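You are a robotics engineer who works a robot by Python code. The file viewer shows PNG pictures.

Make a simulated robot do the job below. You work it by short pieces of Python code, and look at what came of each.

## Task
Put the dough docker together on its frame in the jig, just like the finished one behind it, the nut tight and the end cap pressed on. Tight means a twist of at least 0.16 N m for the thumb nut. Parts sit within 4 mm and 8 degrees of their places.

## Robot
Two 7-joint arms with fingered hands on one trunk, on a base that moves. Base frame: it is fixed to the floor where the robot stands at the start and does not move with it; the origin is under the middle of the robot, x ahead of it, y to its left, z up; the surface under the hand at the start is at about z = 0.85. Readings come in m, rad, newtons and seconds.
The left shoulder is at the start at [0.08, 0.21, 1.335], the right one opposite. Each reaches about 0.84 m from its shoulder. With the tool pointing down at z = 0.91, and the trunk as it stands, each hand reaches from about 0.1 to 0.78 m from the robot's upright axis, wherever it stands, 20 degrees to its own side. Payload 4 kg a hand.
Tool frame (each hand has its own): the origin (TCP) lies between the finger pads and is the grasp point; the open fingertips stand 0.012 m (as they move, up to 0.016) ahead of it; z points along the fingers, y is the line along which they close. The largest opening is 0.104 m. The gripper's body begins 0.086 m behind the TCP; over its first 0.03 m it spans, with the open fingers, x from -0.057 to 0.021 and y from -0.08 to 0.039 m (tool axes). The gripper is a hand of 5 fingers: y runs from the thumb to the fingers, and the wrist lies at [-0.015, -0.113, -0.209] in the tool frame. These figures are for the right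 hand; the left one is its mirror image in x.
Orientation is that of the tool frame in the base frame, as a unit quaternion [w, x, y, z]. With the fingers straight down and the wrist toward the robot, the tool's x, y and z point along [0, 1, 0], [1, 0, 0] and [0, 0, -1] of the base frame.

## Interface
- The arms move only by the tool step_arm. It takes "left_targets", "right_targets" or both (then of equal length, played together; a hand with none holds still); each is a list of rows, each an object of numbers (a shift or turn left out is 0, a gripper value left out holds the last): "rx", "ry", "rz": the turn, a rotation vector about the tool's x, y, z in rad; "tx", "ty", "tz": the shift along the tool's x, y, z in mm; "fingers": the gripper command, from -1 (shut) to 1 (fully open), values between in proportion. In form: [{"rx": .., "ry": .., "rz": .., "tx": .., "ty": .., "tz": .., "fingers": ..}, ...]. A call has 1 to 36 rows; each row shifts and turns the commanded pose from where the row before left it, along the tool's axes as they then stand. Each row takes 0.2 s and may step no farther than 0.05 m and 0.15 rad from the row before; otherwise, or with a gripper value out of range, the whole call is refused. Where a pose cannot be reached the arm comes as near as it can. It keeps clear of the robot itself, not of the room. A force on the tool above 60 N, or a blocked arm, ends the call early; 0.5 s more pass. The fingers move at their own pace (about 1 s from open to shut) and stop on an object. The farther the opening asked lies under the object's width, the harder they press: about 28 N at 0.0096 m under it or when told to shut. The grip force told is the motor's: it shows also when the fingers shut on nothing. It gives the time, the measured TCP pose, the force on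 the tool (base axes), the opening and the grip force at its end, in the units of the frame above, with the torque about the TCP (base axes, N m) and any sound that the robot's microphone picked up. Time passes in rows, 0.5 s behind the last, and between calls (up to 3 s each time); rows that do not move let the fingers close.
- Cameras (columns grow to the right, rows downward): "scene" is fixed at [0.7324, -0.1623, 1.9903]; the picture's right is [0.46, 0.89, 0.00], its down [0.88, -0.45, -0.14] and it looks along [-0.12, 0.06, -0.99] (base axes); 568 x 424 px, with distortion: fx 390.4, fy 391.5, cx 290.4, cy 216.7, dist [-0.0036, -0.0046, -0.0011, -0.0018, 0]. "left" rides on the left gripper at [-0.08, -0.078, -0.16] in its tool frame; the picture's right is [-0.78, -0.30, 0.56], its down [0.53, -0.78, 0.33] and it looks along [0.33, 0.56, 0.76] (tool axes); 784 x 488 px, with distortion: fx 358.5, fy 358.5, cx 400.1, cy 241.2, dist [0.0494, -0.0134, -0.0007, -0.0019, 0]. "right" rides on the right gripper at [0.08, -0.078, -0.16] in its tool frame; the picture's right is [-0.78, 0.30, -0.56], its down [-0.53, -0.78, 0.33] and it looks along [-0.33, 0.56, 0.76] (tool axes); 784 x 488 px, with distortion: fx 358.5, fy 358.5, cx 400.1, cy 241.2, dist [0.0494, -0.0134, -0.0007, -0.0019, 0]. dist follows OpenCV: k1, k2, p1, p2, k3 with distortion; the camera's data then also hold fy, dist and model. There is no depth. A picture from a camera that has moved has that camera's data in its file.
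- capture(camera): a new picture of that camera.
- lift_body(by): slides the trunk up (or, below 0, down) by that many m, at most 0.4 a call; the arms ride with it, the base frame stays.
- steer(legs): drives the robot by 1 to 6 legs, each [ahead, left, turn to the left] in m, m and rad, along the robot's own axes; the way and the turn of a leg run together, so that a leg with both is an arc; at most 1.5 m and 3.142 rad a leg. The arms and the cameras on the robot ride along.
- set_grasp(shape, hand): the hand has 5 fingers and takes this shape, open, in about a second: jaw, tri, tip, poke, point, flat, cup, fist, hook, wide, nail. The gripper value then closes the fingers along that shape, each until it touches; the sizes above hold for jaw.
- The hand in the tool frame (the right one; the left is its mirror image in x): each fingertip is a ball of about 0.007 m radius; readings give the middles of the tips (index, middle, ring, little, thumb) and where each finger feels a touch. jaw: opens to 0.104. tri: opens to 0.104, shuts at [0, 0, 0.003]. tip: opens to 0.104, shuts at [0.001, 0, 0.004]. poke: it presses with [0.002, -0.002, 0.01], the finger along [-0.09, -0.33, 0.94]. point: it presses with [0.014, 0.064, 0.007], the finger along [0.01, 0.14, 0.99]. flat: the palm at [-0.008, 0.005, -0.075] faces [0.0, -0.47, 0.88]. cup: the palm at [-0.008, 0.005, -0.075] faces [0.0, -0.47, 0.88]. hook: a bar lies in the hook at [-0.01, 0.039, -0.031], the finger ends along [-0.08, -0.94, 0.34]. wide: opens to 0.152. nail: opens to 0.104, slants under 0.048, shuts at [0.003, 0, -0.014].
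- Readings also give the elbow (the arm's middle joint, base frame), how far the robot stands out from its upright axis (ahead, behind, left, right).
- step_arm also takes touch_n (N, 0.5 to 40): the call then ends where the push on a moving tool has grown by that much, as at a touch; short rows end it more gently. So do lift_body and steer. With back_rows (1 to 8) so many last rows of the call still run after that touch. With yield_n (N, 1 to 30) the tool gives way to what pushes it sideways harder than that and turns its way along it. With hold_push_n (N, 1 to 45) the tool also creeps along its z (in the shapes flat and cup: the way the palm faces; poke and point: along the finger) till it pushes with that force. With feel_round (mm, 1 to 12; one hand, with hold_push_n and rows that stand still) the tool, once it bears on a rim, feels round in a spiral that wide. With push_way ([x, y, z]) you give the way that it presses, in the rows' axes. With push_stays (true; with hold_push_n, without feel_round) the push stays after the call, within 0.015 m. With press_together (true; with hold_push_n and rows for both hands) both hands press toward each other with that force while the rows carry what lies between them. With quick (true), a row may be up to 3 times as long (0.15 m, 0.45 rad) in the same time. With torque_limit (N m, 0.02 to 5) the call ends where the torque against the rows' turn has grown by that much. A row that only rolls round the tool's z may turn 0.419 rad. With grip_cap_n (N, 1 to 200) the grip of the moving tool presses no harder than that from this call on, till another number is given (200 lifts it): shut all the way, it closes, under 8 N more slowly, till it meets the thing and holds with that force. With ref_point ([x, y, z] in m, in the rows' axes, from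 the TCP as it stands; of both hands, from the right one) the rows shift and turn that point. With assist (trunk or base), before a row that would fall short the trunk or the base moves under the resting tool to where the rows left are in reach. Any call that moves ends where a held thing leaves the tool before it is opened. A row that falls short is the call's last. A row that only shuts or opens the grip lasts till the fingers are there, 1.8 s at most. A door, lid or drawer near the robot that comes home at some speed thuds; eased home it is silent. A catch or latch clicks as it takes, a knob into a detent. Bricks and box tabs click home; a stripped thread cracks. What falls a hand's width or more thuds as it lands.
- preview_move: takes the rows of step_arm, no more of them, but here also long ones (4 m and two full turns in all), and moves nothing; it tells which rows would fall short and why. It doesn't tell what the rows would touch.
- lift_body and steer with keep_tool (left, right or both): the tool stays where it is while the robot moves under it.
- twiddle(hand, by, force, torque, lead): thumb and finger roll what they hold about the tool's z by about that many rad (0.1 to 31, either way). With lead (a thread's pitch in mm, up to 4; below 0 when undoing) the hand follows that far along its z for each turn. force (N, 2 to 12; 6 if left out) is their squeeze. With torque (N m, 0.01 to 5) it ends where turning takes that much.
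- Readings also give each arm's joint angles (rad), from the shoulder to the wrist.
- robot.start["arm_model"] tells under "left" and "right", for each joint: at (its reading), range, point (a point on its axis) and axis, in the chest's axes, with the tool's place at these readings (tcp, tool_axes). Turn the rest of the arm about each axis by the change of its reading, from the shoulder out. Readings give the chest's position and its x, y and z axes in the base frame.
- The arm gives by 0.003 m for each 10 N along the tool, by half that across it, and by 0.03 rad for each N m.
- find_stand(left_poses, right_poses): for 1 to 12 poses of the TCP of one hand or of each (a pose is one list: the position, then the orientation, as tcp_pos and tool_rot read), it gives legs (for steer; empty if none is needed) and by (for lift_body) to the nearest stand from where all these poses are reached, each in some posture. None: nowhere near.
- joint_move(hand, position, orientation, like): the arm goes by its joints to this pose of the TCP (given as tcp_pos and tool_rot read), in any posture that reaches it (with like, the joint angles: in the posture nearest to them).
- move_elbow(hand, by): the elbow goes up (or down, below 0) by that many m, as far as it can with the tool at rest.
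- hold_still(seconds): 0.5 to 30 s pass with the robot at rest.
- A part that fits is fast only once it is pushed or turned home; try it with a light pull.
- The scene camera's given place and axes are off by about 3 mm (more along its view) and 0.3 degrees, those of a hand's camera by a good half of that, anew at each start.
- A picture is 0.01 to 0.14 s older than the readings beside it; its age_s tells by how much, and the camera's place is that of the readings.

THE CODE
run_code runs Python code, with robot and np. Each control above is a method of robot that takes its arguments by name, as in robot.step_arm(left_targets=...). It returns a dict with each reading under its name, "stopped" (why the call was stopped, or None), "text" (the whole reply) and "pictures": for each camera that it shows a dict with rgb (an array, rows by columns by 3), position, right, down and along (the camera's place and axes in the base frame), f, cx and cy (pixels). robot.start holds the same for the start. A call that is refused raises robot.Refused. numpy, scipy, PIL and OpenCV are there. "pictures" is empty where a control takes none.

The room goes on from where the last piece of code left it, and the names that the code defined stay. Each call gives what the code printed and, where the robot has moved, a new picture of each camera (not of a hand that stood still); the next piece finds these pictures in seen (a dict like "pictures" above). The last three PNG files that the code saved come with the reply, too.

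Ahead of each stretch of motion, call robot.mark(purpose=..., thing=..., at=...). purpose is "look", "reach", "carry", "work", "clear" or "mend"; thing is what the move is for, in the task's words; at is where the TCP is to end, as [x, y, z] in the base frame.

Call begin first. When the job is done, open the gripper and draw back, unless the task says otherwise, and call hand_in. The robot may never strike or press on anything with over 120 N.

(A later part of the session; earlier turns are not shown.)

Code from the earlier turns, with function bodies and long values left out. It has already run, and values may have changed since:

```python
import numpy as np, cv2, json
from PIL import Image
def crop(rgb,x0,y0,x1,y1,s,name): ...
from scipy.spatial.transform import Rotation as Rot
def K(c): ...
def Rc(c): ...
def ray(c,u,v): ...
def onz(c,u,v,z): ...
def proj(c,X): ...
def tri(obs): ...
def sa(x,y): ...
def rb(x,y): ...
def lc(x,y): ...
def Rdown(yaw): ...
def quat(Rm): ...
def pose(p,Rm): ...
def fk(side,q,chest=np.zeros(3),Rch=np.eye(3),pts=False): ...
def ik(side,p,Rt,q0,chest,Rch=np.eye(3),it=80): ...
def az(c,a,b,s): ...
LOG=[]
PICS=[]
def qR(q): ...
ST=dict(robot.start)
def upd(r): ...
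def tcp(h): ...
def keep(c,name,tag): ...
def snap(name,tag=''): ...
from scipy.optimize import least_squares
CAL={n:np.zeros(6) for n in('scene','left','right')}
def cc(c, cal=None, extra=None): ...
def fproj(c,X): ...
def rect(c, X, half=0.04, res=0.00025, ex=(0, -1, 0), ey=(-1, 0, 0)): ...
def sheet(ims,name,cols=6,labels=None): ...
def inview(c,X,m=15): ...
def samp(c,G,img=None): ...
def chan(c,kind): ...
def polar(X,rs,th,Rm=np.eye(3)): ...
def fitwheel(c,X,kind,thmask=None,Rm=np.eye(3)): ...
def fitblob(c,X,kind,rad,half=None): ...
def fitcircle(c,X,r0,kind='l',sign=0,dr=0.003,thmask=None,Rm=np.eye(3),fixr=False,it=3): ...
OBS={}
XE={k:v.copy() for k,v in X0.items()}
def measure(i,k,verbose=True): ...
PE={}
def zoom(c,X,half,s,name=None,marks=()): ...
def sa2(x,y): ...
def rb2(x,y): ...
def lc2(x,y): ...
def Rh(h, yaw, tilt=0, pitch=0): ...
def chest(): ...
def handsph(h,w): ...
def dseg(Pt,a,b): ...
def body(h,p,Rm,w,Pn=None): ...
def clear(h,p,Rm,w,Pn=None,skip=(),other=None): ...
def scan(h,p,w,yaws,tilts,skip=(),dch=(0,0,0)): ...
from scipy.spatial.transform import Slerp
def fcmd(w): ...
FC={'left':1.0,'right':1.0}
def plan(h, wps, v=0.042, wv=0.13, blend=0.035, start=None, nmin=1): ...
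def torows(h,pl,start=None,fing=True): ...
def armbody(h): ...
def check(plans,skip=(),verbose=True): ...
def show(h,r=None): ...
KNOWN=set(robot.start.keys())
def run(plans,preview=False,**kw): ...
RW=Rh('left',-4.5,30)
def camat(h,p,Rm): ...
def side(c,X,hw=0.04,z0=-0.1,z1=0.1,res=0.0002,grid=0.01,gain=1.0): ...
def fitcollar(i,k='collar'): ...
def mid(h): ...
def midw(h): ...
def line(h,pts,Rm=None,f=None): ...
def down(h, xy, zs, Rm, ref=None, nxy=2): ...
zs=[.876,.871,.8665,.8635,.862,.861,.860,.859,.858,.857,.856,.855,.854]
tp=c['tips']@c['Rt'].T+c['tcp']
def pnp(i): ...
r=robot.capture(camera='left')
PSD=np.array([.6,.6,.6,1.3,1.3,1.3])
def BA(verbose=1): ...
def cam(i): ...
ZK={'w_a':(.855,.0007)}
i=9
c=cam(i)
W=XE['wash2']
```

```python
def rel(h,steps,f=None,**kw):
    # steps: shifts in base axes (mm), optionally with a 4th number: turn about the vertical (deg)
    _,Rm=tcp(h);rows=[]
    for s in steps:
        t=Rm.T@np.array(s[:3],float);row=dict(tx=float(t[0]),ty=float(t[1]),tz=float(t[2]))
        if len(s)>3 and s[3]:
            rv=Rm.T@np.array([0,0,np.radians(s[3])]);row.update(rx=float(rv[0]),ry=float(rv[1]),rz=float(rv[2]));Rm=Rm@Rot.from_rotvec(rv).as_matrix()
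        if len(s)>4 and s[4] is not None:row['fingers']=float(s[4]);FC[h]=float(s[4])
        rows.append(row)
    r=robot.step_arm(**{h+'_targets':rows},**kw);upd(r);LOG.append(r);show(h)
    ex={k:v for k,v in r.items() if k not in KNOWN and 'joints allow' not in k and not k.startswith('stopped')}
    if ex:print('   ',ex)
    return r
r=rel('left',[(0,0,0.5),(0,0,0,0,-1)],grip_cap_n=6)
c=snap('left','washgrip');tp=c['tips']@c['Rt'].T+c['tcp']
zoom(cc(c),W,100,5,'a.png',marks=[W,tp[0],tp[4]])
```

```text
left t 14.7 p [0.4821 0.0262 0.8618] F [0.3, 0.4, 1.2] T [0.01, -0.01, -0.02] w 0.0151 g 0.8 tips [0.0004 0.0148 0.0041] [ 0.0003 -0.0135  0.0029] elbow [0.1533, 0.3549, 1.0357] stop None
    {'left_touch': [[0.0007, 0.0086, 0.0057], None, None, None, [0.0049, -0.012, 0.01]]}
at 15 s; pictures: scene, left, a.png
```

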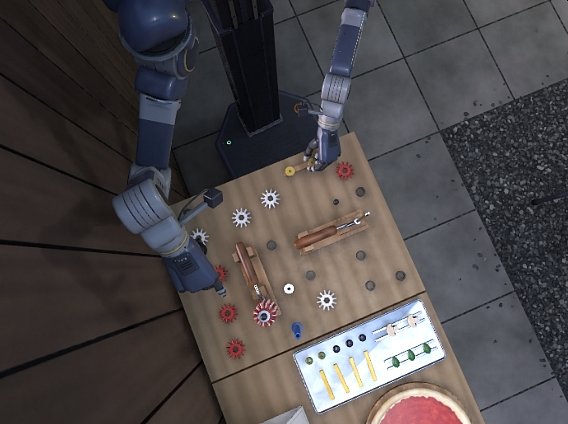

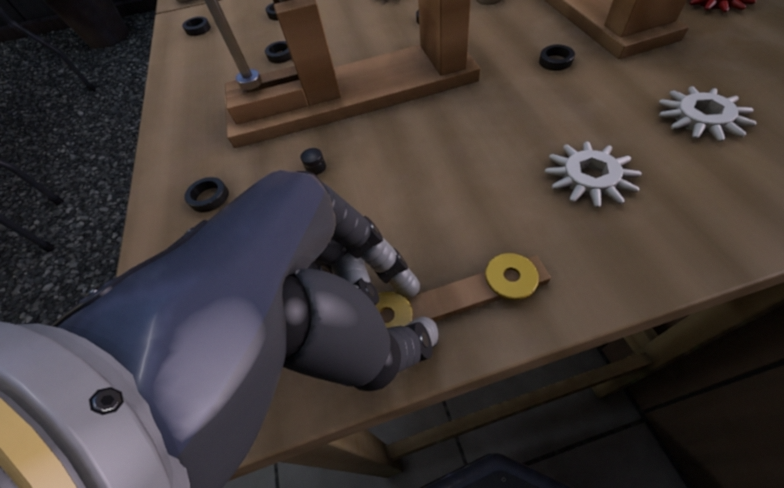

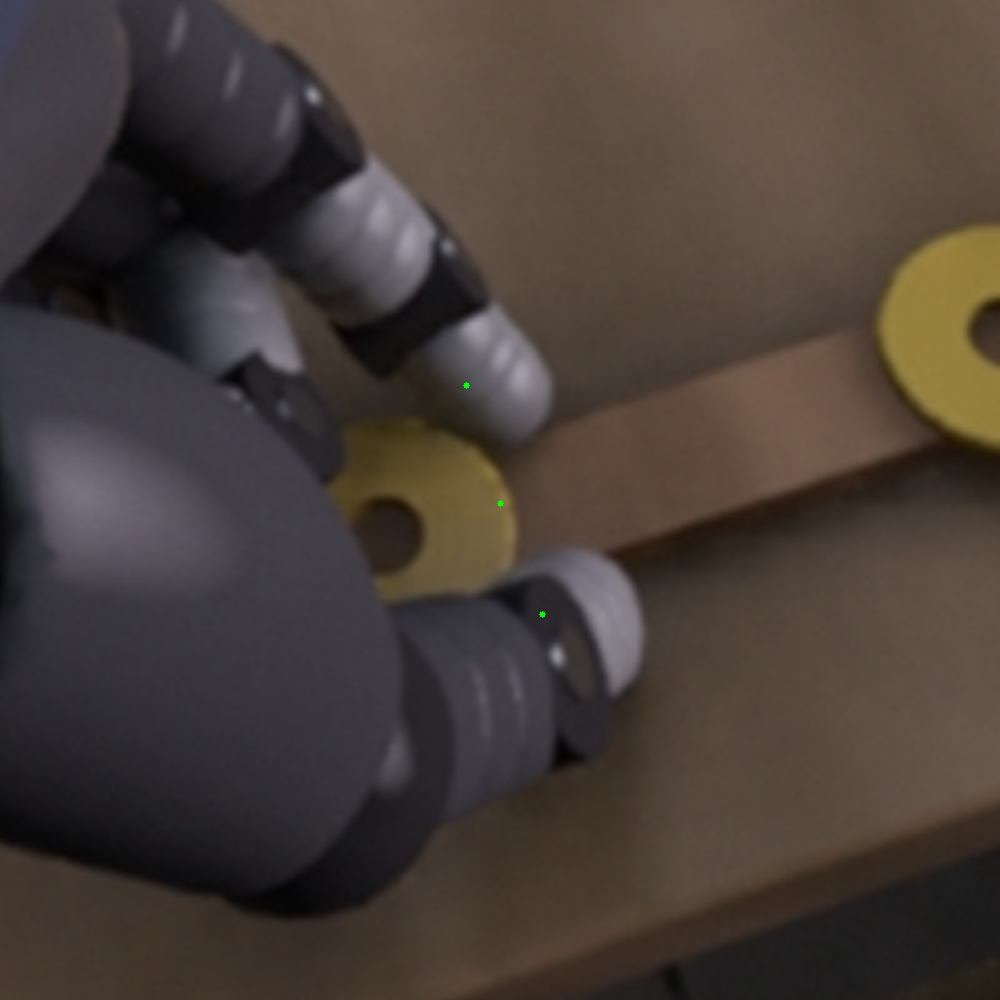

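```python
def toolcam(c,cal=True):
    # the hand camera in the tool frame (mean mount + calibration)
    h=c['name'];L=[x for x in PICS if x['name']==h]
    pos=np.mean([x['Rt'].T@(x['position']-x['tcp']) for x in L],0);Rm=Rot.from_matrix([Rc(x)@x['Rt'] for x in L]).mean().as_matrix()
    nom=np.array([.08 if h=='right' else -.08,-.078,-.16]);pos=np.clip(pos,nom-.0005,nom+.0005)
    d=dict(c);d['position']=pos;d['right'],d['down'],d['along']=Rm
    return cc(d) if cal else d
ims=[]
for i in(8,9,10):
    c=toolcam(PICS[i]);res=0.00012
    im,G=rect(c,np.array([0,0,-.012]),0.045,res,ex=(0,1,0),ey=(0,0,1));im=np.clip(im*1.5,0,255).astype(np.uint8).copy()
    for t in PICS[i]['tips'][[0,4]]:
        ctr=(int((t[1]+.045)/res),int((t[2]+.012+.045)/res));cv2.circle(im,ctr,int(.007/res),(0,255,0),1);cv2.circle(im,ctr,2,(0,255,0),-1)
    ims.append(im)
sheet(ims[1:],'a.png',2)
ims=[]
for i in(9,10):
    c=toolcam(PICS[i]);mk=[]
    for t in PICS[i]['tips'][[0,4]]:
        d=t-c['position'];d/=np.linalg.norm(d);a=np.cross(d,[0,0,1.]);a/=np.linalg.norm(a);b=np.cross(d,a);th=np.linspace(0,6.28,40)
        mk+=[t,t+.007*(np.cos(th)[:,None]*a+np.sin(th)[:,None]*b)]
    ims.append(np.clip(zoom(c,np.array([0,0,.003]),75,6,marks=mk)[0]*1.4,0,255).astype(np.uint8))
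sheet(ims,'b.png',2)
```

```text
at 15 s; pictures: a.png, b.png
```

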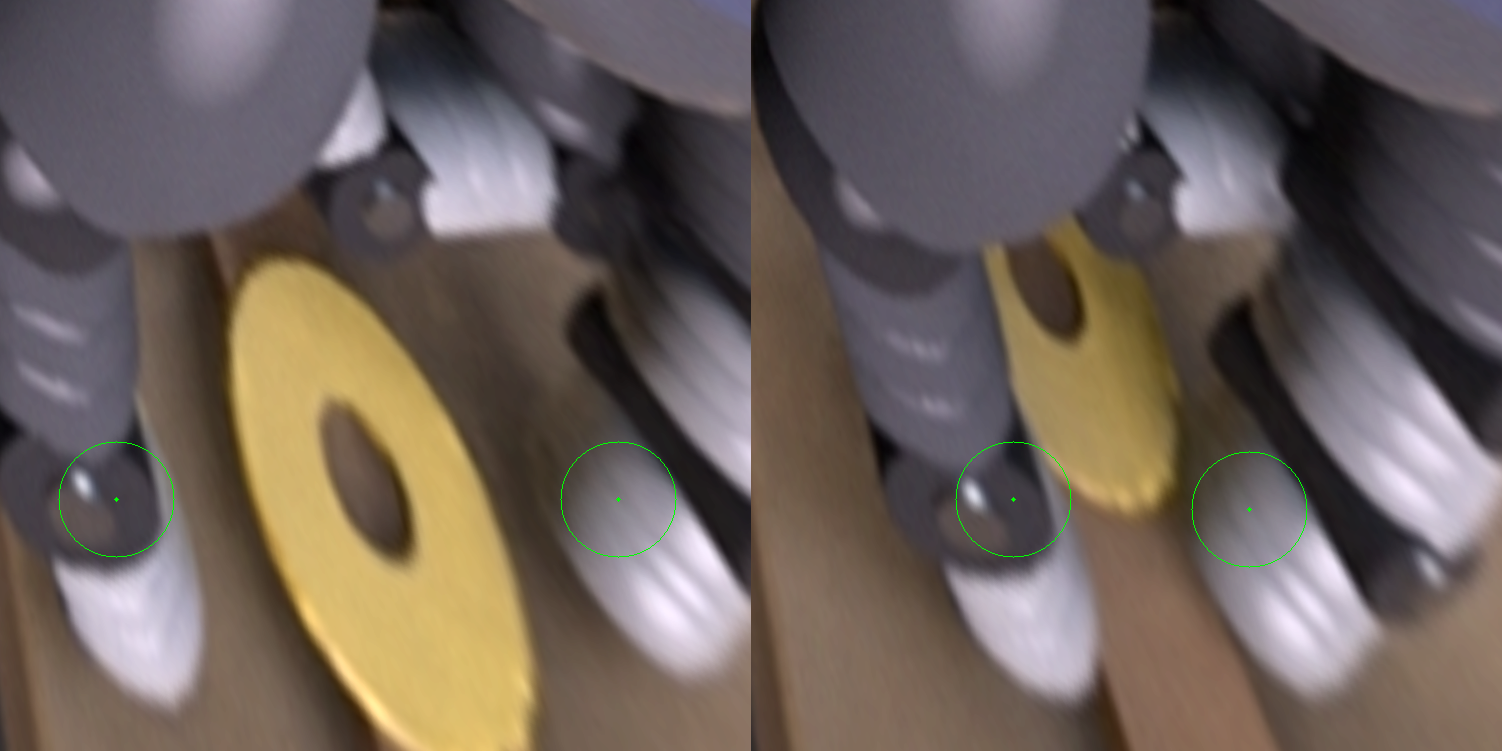

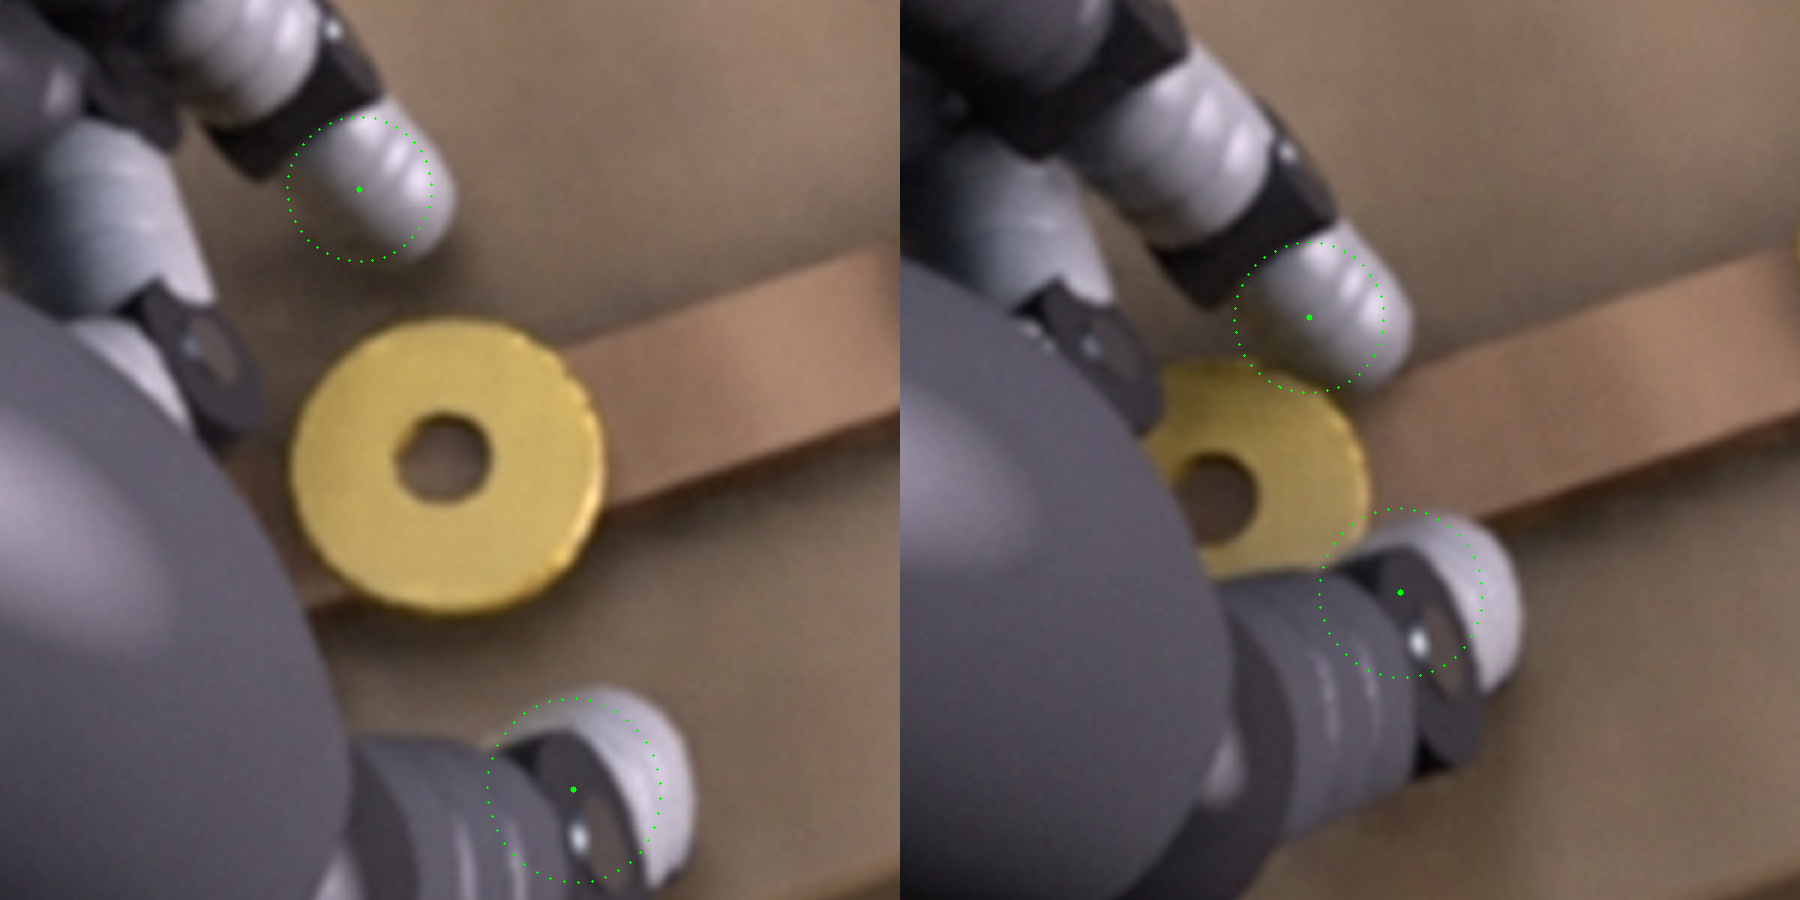

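```python
r=upd(robot.hold_still(seconds=0.5));show('left');print(r.get('left_touch'))
c=snap('left','washgrip2');i=len(PICS)-1
for k in['wash1','w_a','w_b','s2','s4','s7']:measure(i,k,False)
PE[i]=pnp(i)[0]*1e-3
for j in(9,10,i):
    if j==10:
        for k in['wash1','w_a','w_b','s2','s4','s7']:measure(j,k,False)
        PE[j]=pnp(j)[0]*1e-3
    c=cam(j);g=XE['wash2']+([0,0,0] if j==9 else [0,.011,0])
    print(j,fitcircle(c,g,.0044,'l',1,.0025))
sheet([np.clip(rect(cam(j),XE['wash2'],.035,.00012)[0]*1.4,0,255).astype(np.uint8) for j in(9,10,i)],'a.png',3)
```

```text
left t 15.3 p [0.482  0.0271 0.8637] F [0.8, 0.8, 0.9] T [0.0, -0.03, 0.03] w 0.0124 g 3.2 tips [-0.0003  0.0127  0.0037] [ 0.0004 -0.0121  0.0029] elbow [0.1533, 0.3549, 1.0357] stop None
[[0.0009, 0.0089, 0.007], None, None, None, [0.0016, -0.0066, 0.006]]
9 (array([0.4817, 0.0257, 0.8593]), np.float64(0.0043987073093575985), np.float64(0.012923779804138823))
10 (array([0.4832, 0.0375, 0.8593]), np.float64(0.004123736044298725), np.float64(0.15719353179093992))
11 (array([0.4839, 0.0377, 0.8593]), np.float64(0.0037809896397312088), np.float64(0.13136067381619831))
at 15 s; pictures: scene, a.png
```

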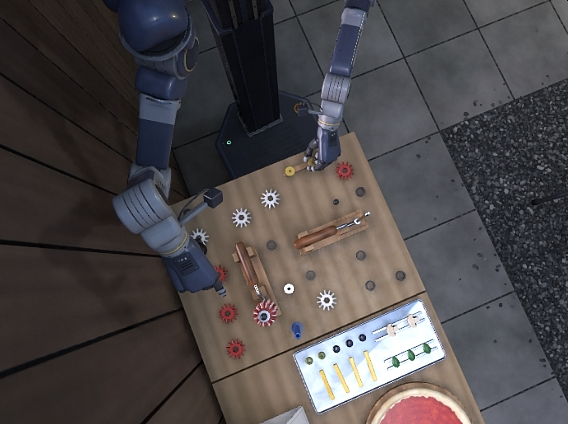

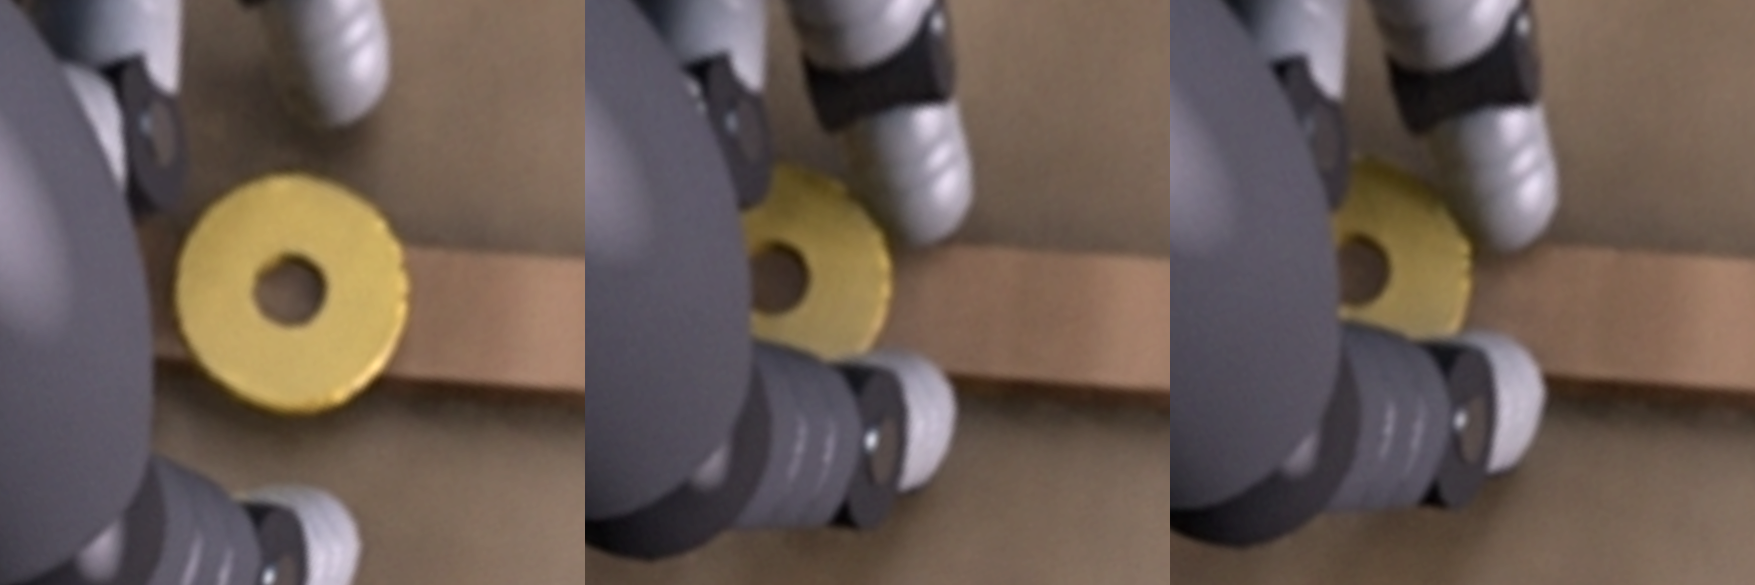

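```python
W=np.array([0.4839,0.0377,0.8593]);XE['wash2b']=W.copy()
robot.mark(purpose='mend',thing='first washer',at=[W[0],W[1],.862])
RV=Rh('left',-4.5,0);p0,R0_=tcp('left')
pl=[(p0,R0_,fcmd(.04)),(p0,R0_,fcmd(.04))]
FC['left']=fcmd(.04)
pl+=plan('left',[(p0+[0,0,.012],R0_,None),(np.r_[W[:2],.893],RV,.06)],blend=.012)
FC['left']=-1
r=run({'left':pl})
r=upd(robot.set_grasp(shape='tri',hand='left'));FC['left']=1;print(ST['left_fingertips'],ST['left_width'])
c=snap('left','tri');i=len(PICS)-1
for k in['wash1','wash2b','s4','r_a','cap']:
    if inview(c,XE[k]):measure(i,k)
```

```text
left t 18.7 p [0.4834 0.0358 0.8911] F [0.1, -0.1, 0.6] T [-0.01, -0.01, 0.02] w 0.0581 g 0.1 tips [-0.0004  0.0369  0.0039] [ 0.0002 -0.0382  0.0025] elbow [0.2069, 0.2932, 1.0037] stop None
   off [-0.5 -1.9 -1.9] mm [ 0.25  0.07 -0.12] deg
    {"left joints allow a turn about the tool's z of": [2.094, -0.873]}
[[-0.0076, 0.058, 0.0034], [0.0092, 0.0527, 0.0043], [0.0249, -0.0062, -0.056], [0.0369, -0.0078, -0.0622], [0.0006, -0.0597, 0.002]] 0.098
wash1 12 [-0.   0.1 -0. ] (np.float64(13.9), np.float64(0.07))
wash2b 12 [0.1 0.3 0. ] (np.float64(14.1), np.float64(0.09))
s4 12 [15.8 15.1  0. ] 9.7
r_a 12 [-0.5 -2.   0. ] (np.float64(13.4), np.float64(3.8))
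cap 12 [-3.9  5.9  0. ] 15.8
at 20 s; pictures: scene, left
```

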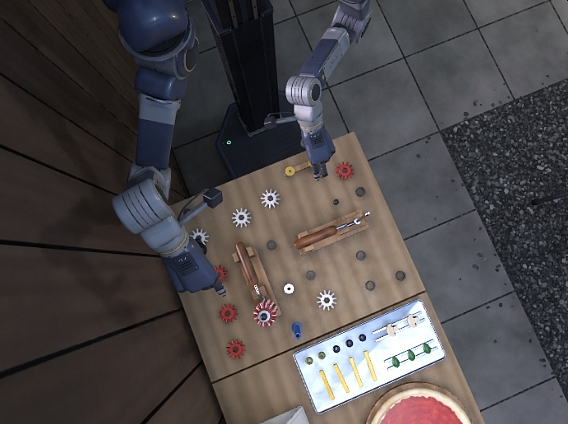

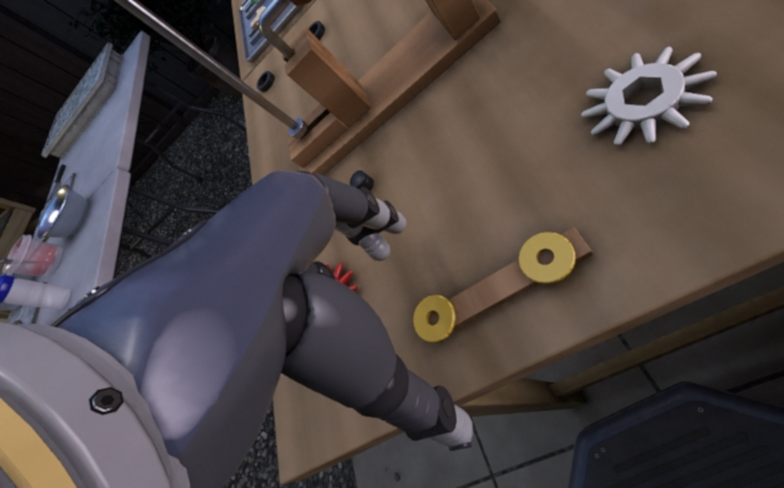

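```python
for k in('s4','r_a','cap'):del OBS[(12,k)]
measure(12,'w_a')
c=cam(12);d=XE['collar']-c['position'];a0=np.arctan2(d[1],d[0])
Y,a,q=fitcircle(c,XE['collar'],0.009,'w',-1,0.003,thmask=lambda th:np.cos(th-a0)<0.6);print(Y,a,q)
PE[12]=pnp(12)[0]*1e-3;print(PE[12]*1e3)
Y,a,q=fitcircle(cam(12),XE['wash2b'],.0044,'l',1,.0015);print(Y,a,q)
W=Y.copy();ref=np.array([.0008,.001,.003])
zs=[.884,.879,.874,.869,.865,.8625,.861,.860,.859,.858,.857,.856]
pl=down('left',W[:2],zs,RV,ref=ref,nxy=3)
pl=[(p,Rm,fcmd(.046)) for p,Rm,f in pl]
rows=torows('left',pl)+[dict(tz=-1.4)]
r=upd(robot.step_arm(left_targets=rows,touch_n=1.5,back_rows=1));FC['left']=fcmd(.046);show('left');print(ST['left_fingertips'],r.get('left_touch'))
c=snap('left','tri_at');i=len(PICS)-1
def tipmarks(c,idx=(0,1,4)):
    mk=[]
    for t in c['tips'][list(idx)]:
        d=t-c['position'];d/=np.linalg.norm(d);a=np.cross(d,[0,0,1.]);a/=np.linalg.norm(a);b=np.cross(d,a);th=np.linspace(0,6.28,40)
        mk+=[t,t+.007*(np.cos(th)[:,None]*a+np.sin(th)[:,None]*b)]
    return mk
t=toolcam(c);im=zoom(t,np.array([0,0,.003]),85,6,marks=tipmarks(t)+[ref])[0];Image.fromarray(np.clip(im*1.4,0,255).astype(np.uint8)).save('a.png')
```

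```text
w_a 12 [-0.3  0.7  0. ] (np.float64(29.4), np.float64(34.0))
[0.6984 0.0681 0.8871] 0.008546581343345386 0.18536713627714774
[-0.7835  0.7018 -0.0647 -3.6053 -4.1182  2.1535]
[0.4843 0.0383 0.8593] 0.004372482775380272 0.06774937830101826
left t 22.8 p [0.4837 0.0369 0.863 ] F [-0.4, 0.0, -0.2] T [-0.01, -0.04, 0.03] w 0.0463 g 0.0 tips [-0.0087  0.0301  0.0042] [-0.0001 -0.0307  0.0034] elbow [0.2041, 0.3025, 1.003] stop None
[[-0.0087, 0.0301, 0.0042], [0.0074, 0.0301, 0.0044], [0.0249, -0.0062, -0.056], [0.0369, -0.0078, -0.0622], [-0.0001, -0.0307, 0.0034]] None
at 23 s; pictures: scene, left, a.png
```

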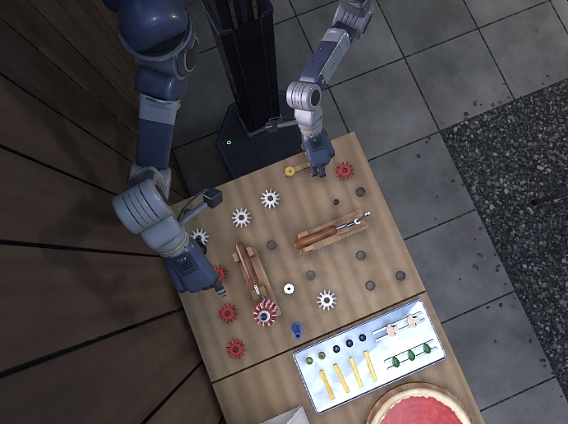

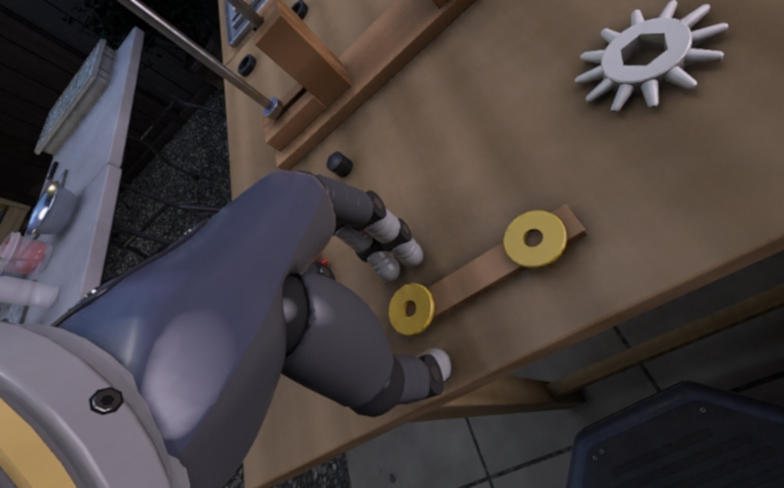

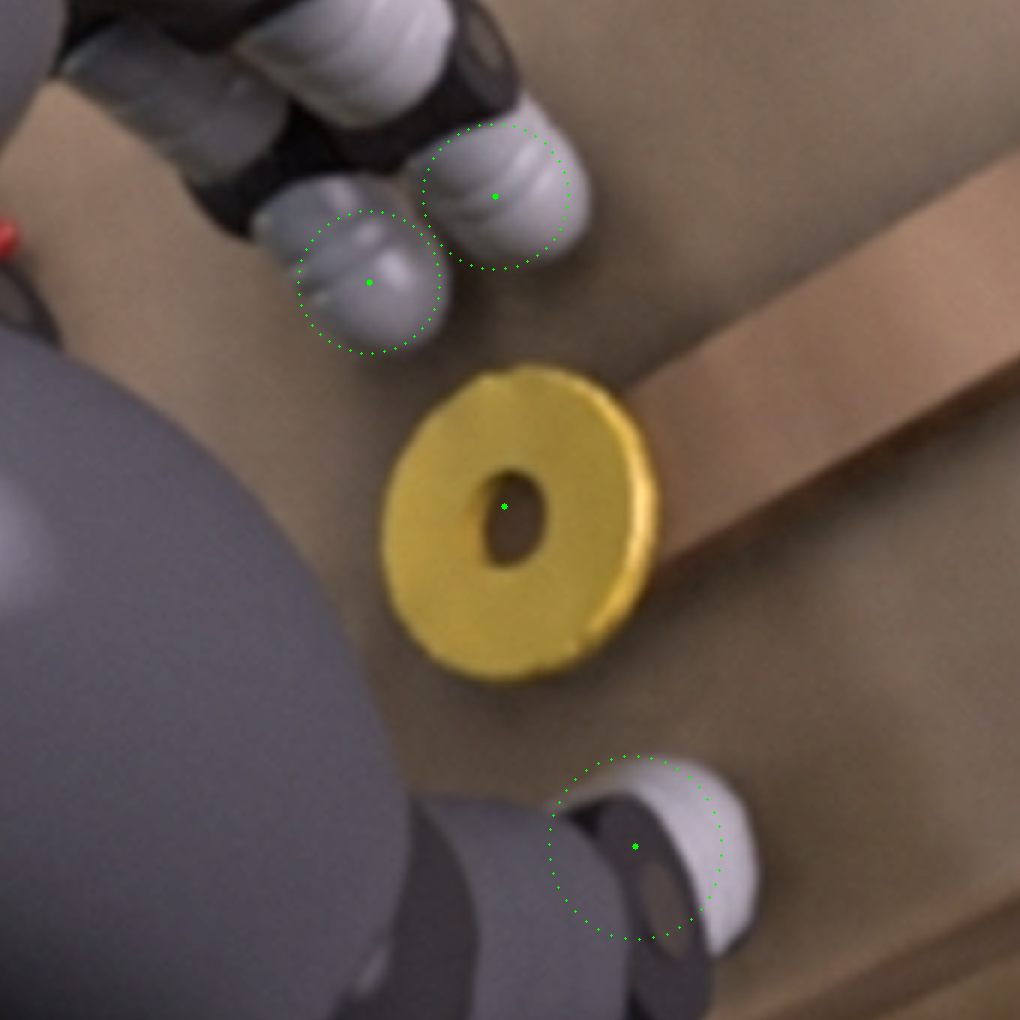

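```python
print(LOG[-1]['text'][:0],[k for k in r if k not in KNOWN],{k:r[k] for k in r if k not in KNOWN})
r=rel('left',[(0,1.8,0),(0,0,0,0,-1),(0,0,0),(0,0,0)],grip_cap_n=6);print(ST['left_fingertips'])
c=snap('left','tri_grip');t=toolcam(c);im=zoom(t,np.array([0,0,.003]),85,6,marks=tipmarks(t)+[ref])[0];Image.fromarray(np.clip(im*1.4,0,255).astype(np.uint8)).save('a.png')
```

```text
["left joints allow a turn about the tool's z of", 'a touch in row 10; it went on from row 13'] {"left joints allow a turn about the tool's z of": [2.269, -1.047], 'a touch in row 10; it went on from row 13': ''}
left t 24.9 p [0.4855 0.0382 0.8622] F [0.4, -0.9, -0.4] T [0.02, -0.01, -0.03] w 0.0183 g 5.3 tips [-0.0081  0.0132  0.0035] [-0.0001 -0.019   0.003 ] elbow [0.2006, 0.3043, 1.0089] stop None
    {'left_mean force': [0.34, -0.14, 0.17], 'left_touch': [[-0.006, 0.0078, 0.0035], [0.0082, 0.0105, 0.0038], None, None, [0.0014, -0.0136, 0.0037]], 'right_mean force': [-0.03, -0.03, -0.07]}
[[-0.0081, 0.0132, 0.0035], [0.0088, 0.0163, 0.0043], [0.024, -0.0067, -0.0604], [0.0357, -0.0072, -0.0669], [-0.0001, -0.019, 0.003]]
at 25 s; pictures: scene, left, a.png
```

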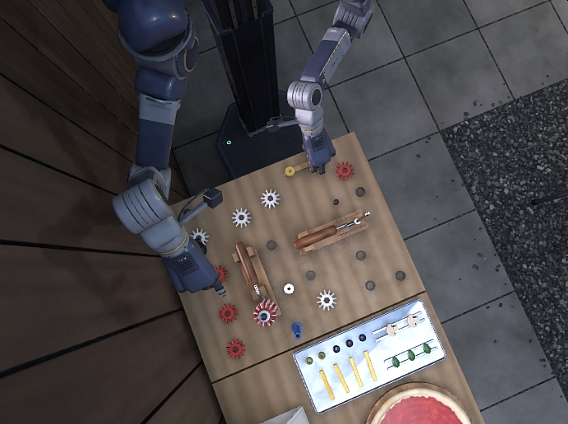

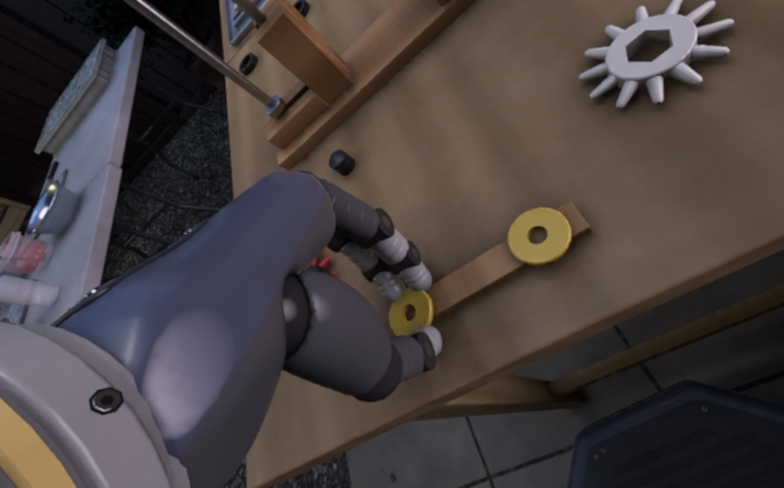

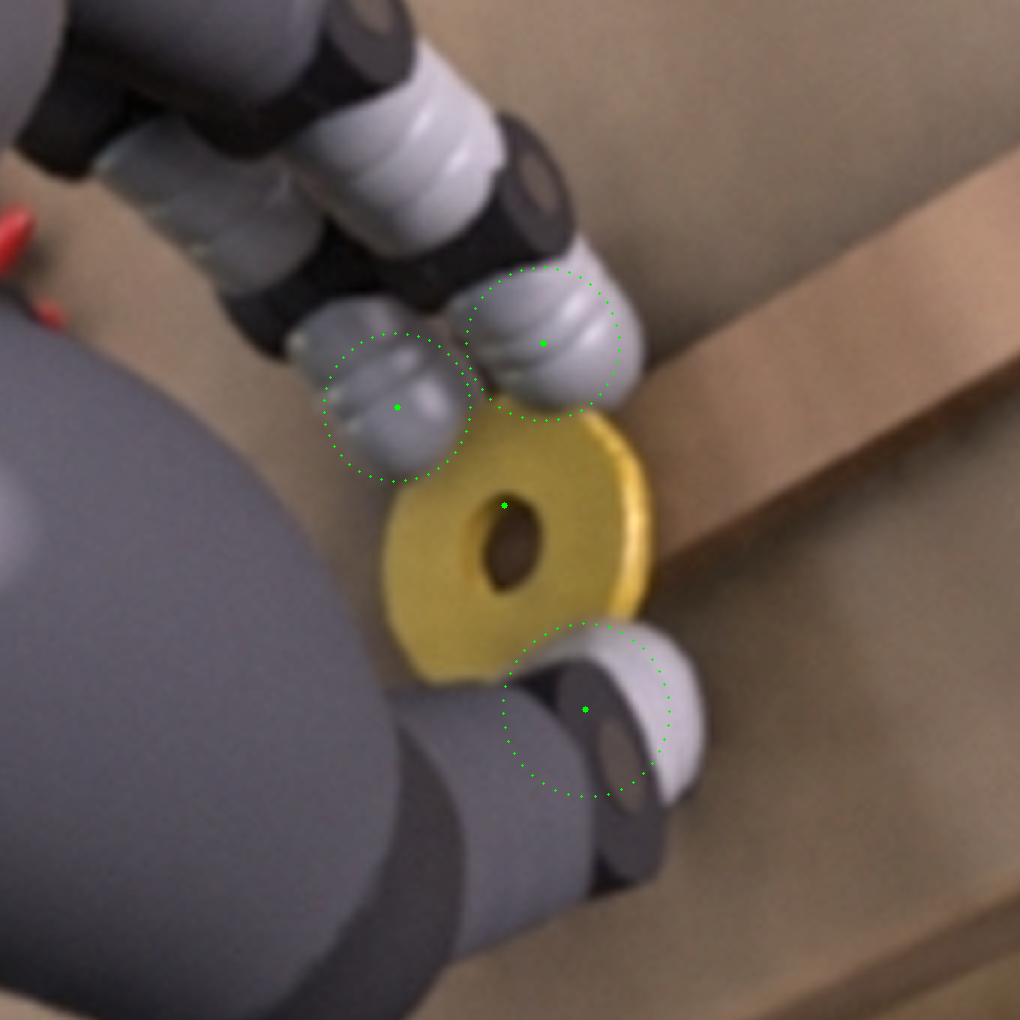

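```python
robot.mark(purpose='carry',thing='first washer',at=[.7005,.068,1.0])
r=rel('left',[(0,0,5),(0,0,8),(0,0,8)]);print(ST['left_fingertips'])
c=snap('left','tri_lift');t=toolcam(c);im=zoom(t,np.array([0,0,.003]),85,6,marks=tipmarks(t)+[ref])[0];Image.fromarray(np.clip(im*1.4,0,255).astype(np.uint8)).save('a.png')
for j in(-2,-1):print(fitcircle(toolcam(PICS[j]),np.array([.003,-.001,.002]),.0044,'l',1,.002))
```

```text
left t 26.0 p [0.4842 0.0399 0.8836] F [0.4, 0.0, -0.3] T [0.01, 0.0, 0.0] w 0.0179 g 5.7 tips [-0.0081  0.0132  0.0035] [-0.0001 -0.019   0.003 ] elbow [0.2063, 0.2995, 1.0047] stop None
    {'left_touch': [[-0.006, 0.008, 0.0036], [0.0085, 0.0113, 0.0038], None, None, [0.001, -0.0137, 0.0031]]}
[[-0.0081, 0.0132, 0.0035], [0.0088, 0.0163, 0.0043], [0.0242, -0.0034, -0.0653], [0.037, -0.005, -0.0714], [-0.0001, -0.019, 0.003]]
(array([ 0.0018, -0.0026,  0.002 ]), np.float64(0.004309171522293818), np.float64(0.0543215932000726))
(array([ 0.002, -0.003,  0.002]), np.float64(0.0044926250934331545), np.float64(0.0448453269686809))
at 26 s; pictures: scene, left, a.png
```

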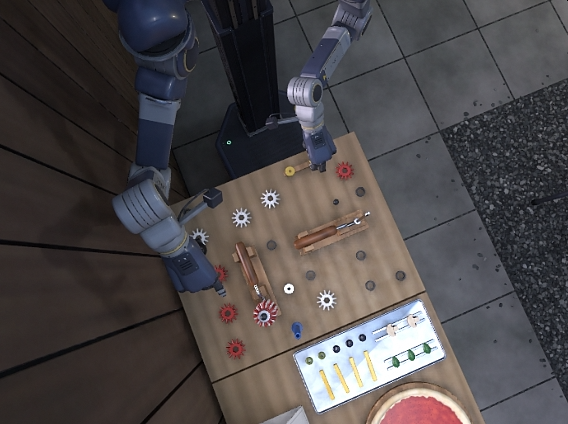

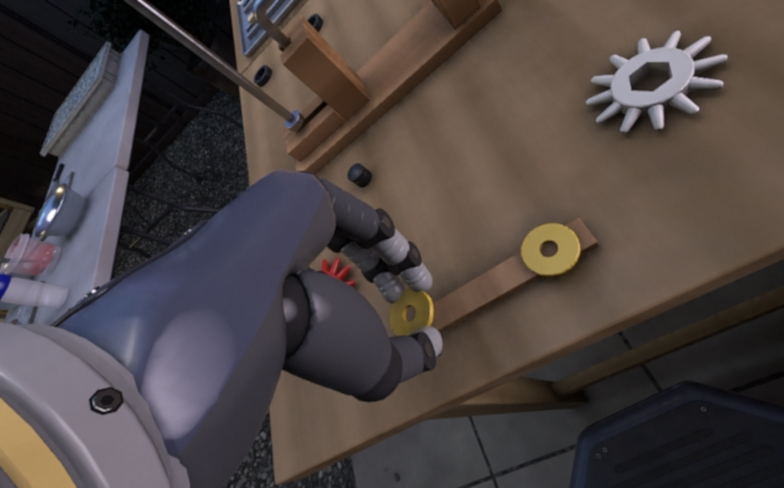

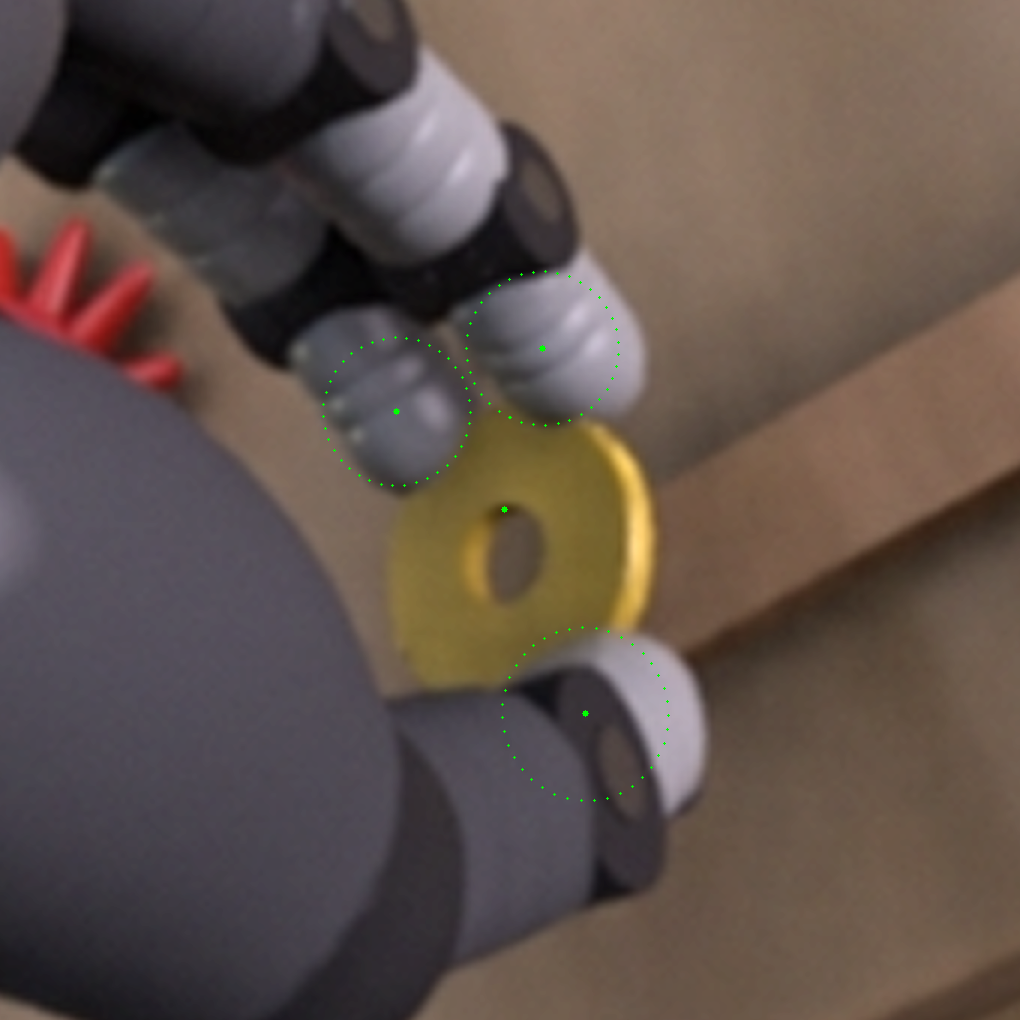

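```python
ROD=np.array([.7007,.0672]);ZR=1.0515
hold=np.array([.0025,-.002,.0035]);RV=Rh('left',-4.5,0)
tgt=np.r_[ROD,ZR+.036]-RV@hold
pl={'left':plan('left',[((.52,.045,1.0),RV,None),((.60,.056,1.10),RV,None),(tgt+[-.03,0,.015],RV,None),(tgt,RV,None)],v=.036)}
check(pl);r=run(pl)
c=snap('left','over_rod');i=len(PICS)-1;print(i)
t=toolcam(c);im=zoom(t,np.array([0,0,.02]),85,6,marks=[hold])[0];Image.fromarray(np.clip(im*1.4,0,255).astype(np.uint8)).save('a.png')
```

```text
clearance {'left': (np.float64(0.029), 'rod', 'tip', 11)} ik 0.0002 rows 12
left t 29.5 p [0.7018 0.0681 1.0941] F [-0.6, -0.4, 1.3] T [-0.01, 0.01, 0.01] w 0.017 g 5.8 tips [-0.0081  0.0132  0.0035] [-0.0003 -0.0203  0.003 ] elbow [0.4128, 0.1335, 1.0653] stop None
   off [-0.7  3.5  3.1] mm [-0.57 -0.06  0.37] deg
    {'left_touch': [[-0.0057, 0.0081, 0.0038], [0.0061, 0.0107, 0.0038], None, None, [0.0, -0.0138, 0.0029]], "left joints allow a turn about the tool's z of": [2.618, -2.094]}
16
at 30 s; pictures: scene, left, a.png
```

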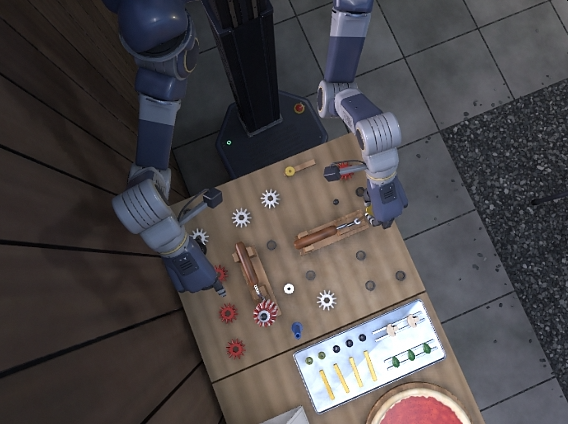

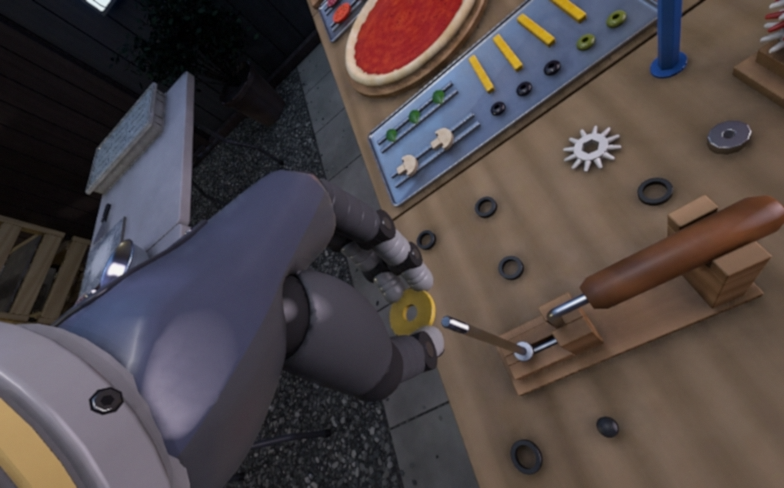

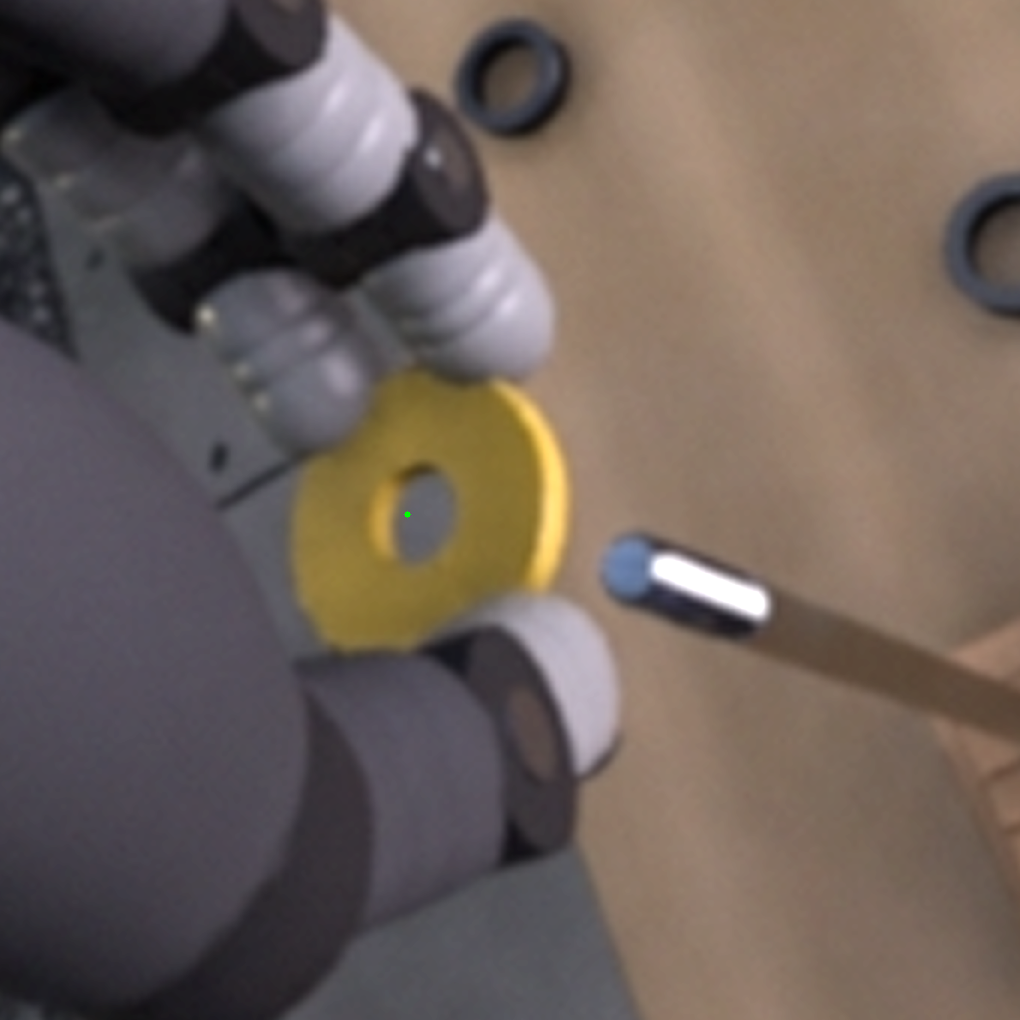

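```python
def addcollar(i,verbose=True):
    c=cam(i);d=XE['collar']-c['position'];a0=np.arctan2(d[1],d[0])
    Y,a,q=fitcircle(c,XE['collar'],0.009,'w',-1,0.003,thmask=lambda th:np.cos(th-a0)<0.6);OBS[(i,'collar')]=fproj(c,Y)
    if verbose:print('collar',i,np.round((Y-XE['collar'])*1e3,1),a,q)
i=16
for k in['w_d','s3','s4','s5','s6','s7','cap','nut']:measure(i,k)
addcollar(i);addcollar(12);addcollar(13)
for k in['wash1','w_a']:measure(13,k)
OBS.pop((12,'wash2b'),None)
XE['rod_top']=np.r_[ROD,ZR]
BA()
ims=[]
for j in(2,3,16):
    c=cam(j);d=XE['rod_top']-c['position'];a0=np.arctan2(d[1],d[0])
    Y,a,q=fitcircle(c,XE['rod_top'],0.0035,'w',-1,0.002);print(j,Y,a,q)
    im=rect(c,XE['rod_top'],.012,.00005)[0].copy();cv2.circle(im,(int(240-(Y[1]-XE['rod_top'][1])/.00005),int(240-(Y[0]-XE['rod_top'][0])/.00005)),int(a/.00005),(0,255,0),1);ims.append(im)
sheet(ims,'a.png',3)
Image.fromarray(side(cam(16),XE['rod_top'],.02,-.05,.02,.00007,.005,1.3)).save('b.png')
```

```text
w_d 16 [1.3 0.  0. ] (np.float64(14.8), np.float64(31.3))
s3 16 [ 1.2 -0.   0. ] 14.8
s4 16 [ 0.9 -0.1 -0. ] 14.5
s5 16 [ 1.1 -0.1 -0. ] 14.7
s6 16 [ 1.1 -0.  -0. ] 14.8
s7 16 [1.  0.1 0. ] 15.0
cap 16 [ 0.8 -0.3  0. ] 8.2
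nut 16 [ 0.7 -0.1  0. ] (np.float64(14.3), np.float64(0.17))
collar 16 [ 1.  -0.1  0. ] 0.008785052994248229 0.11594553897343532
collar 12 [-2.1 -0.5  0. ] 0.008541715060377516 0.17708336057395452
collar 13 [-2.5 -0.7  0. ] 0.008343956083233867 0.11888273709951334
wash1 13 [-0.2 -0.4 -0. ] (np.float64(13.8), np.float64(0.07))
w_a 13 [-0.5  0.2  0. ] (np.float64(29.5), np.float64(33.2))
rms 0.29 worst [((0, 's1'), [-0.9, -0.6]), ((2, 'collar'), [-0.9, 0.4]), ((0, 's2'), [-0.7, -0.4]), ((3, 'cap'), [0.7, -0.3]), ((8, 'collar'), [0.3, 0.7])]
scene [ 0.8  0.8 -4.5  5.4  0.2  4.4] [2.6 2.7 2.  2.4 2.3 1.6]
left [-0.4  1.7  1.5  1.9  3.4 -0.1] [0.8 0.8 0.8 1.1 1.2 1.3]
right [ 0.4  1.1  1.   1.6 -2.6  0.1] [1.1 1.1 1.1 1.8 2.1 1.6]
pe rms [0.432  0.4008 0.4136 0.6325 0.4613 0.474 ]
2 [0.7012 0.068  1.0515] 0.0029519571210055466 0.13633395645554605
3 [0.7007 0.0682 1.0515] 0.003069742600629676 0.04268984880008243
16 [0.7008 0.0682 1.0515] 0.002853780428426528 0.08626180394826594
at 30 s; pictures: a.png, b.png
```

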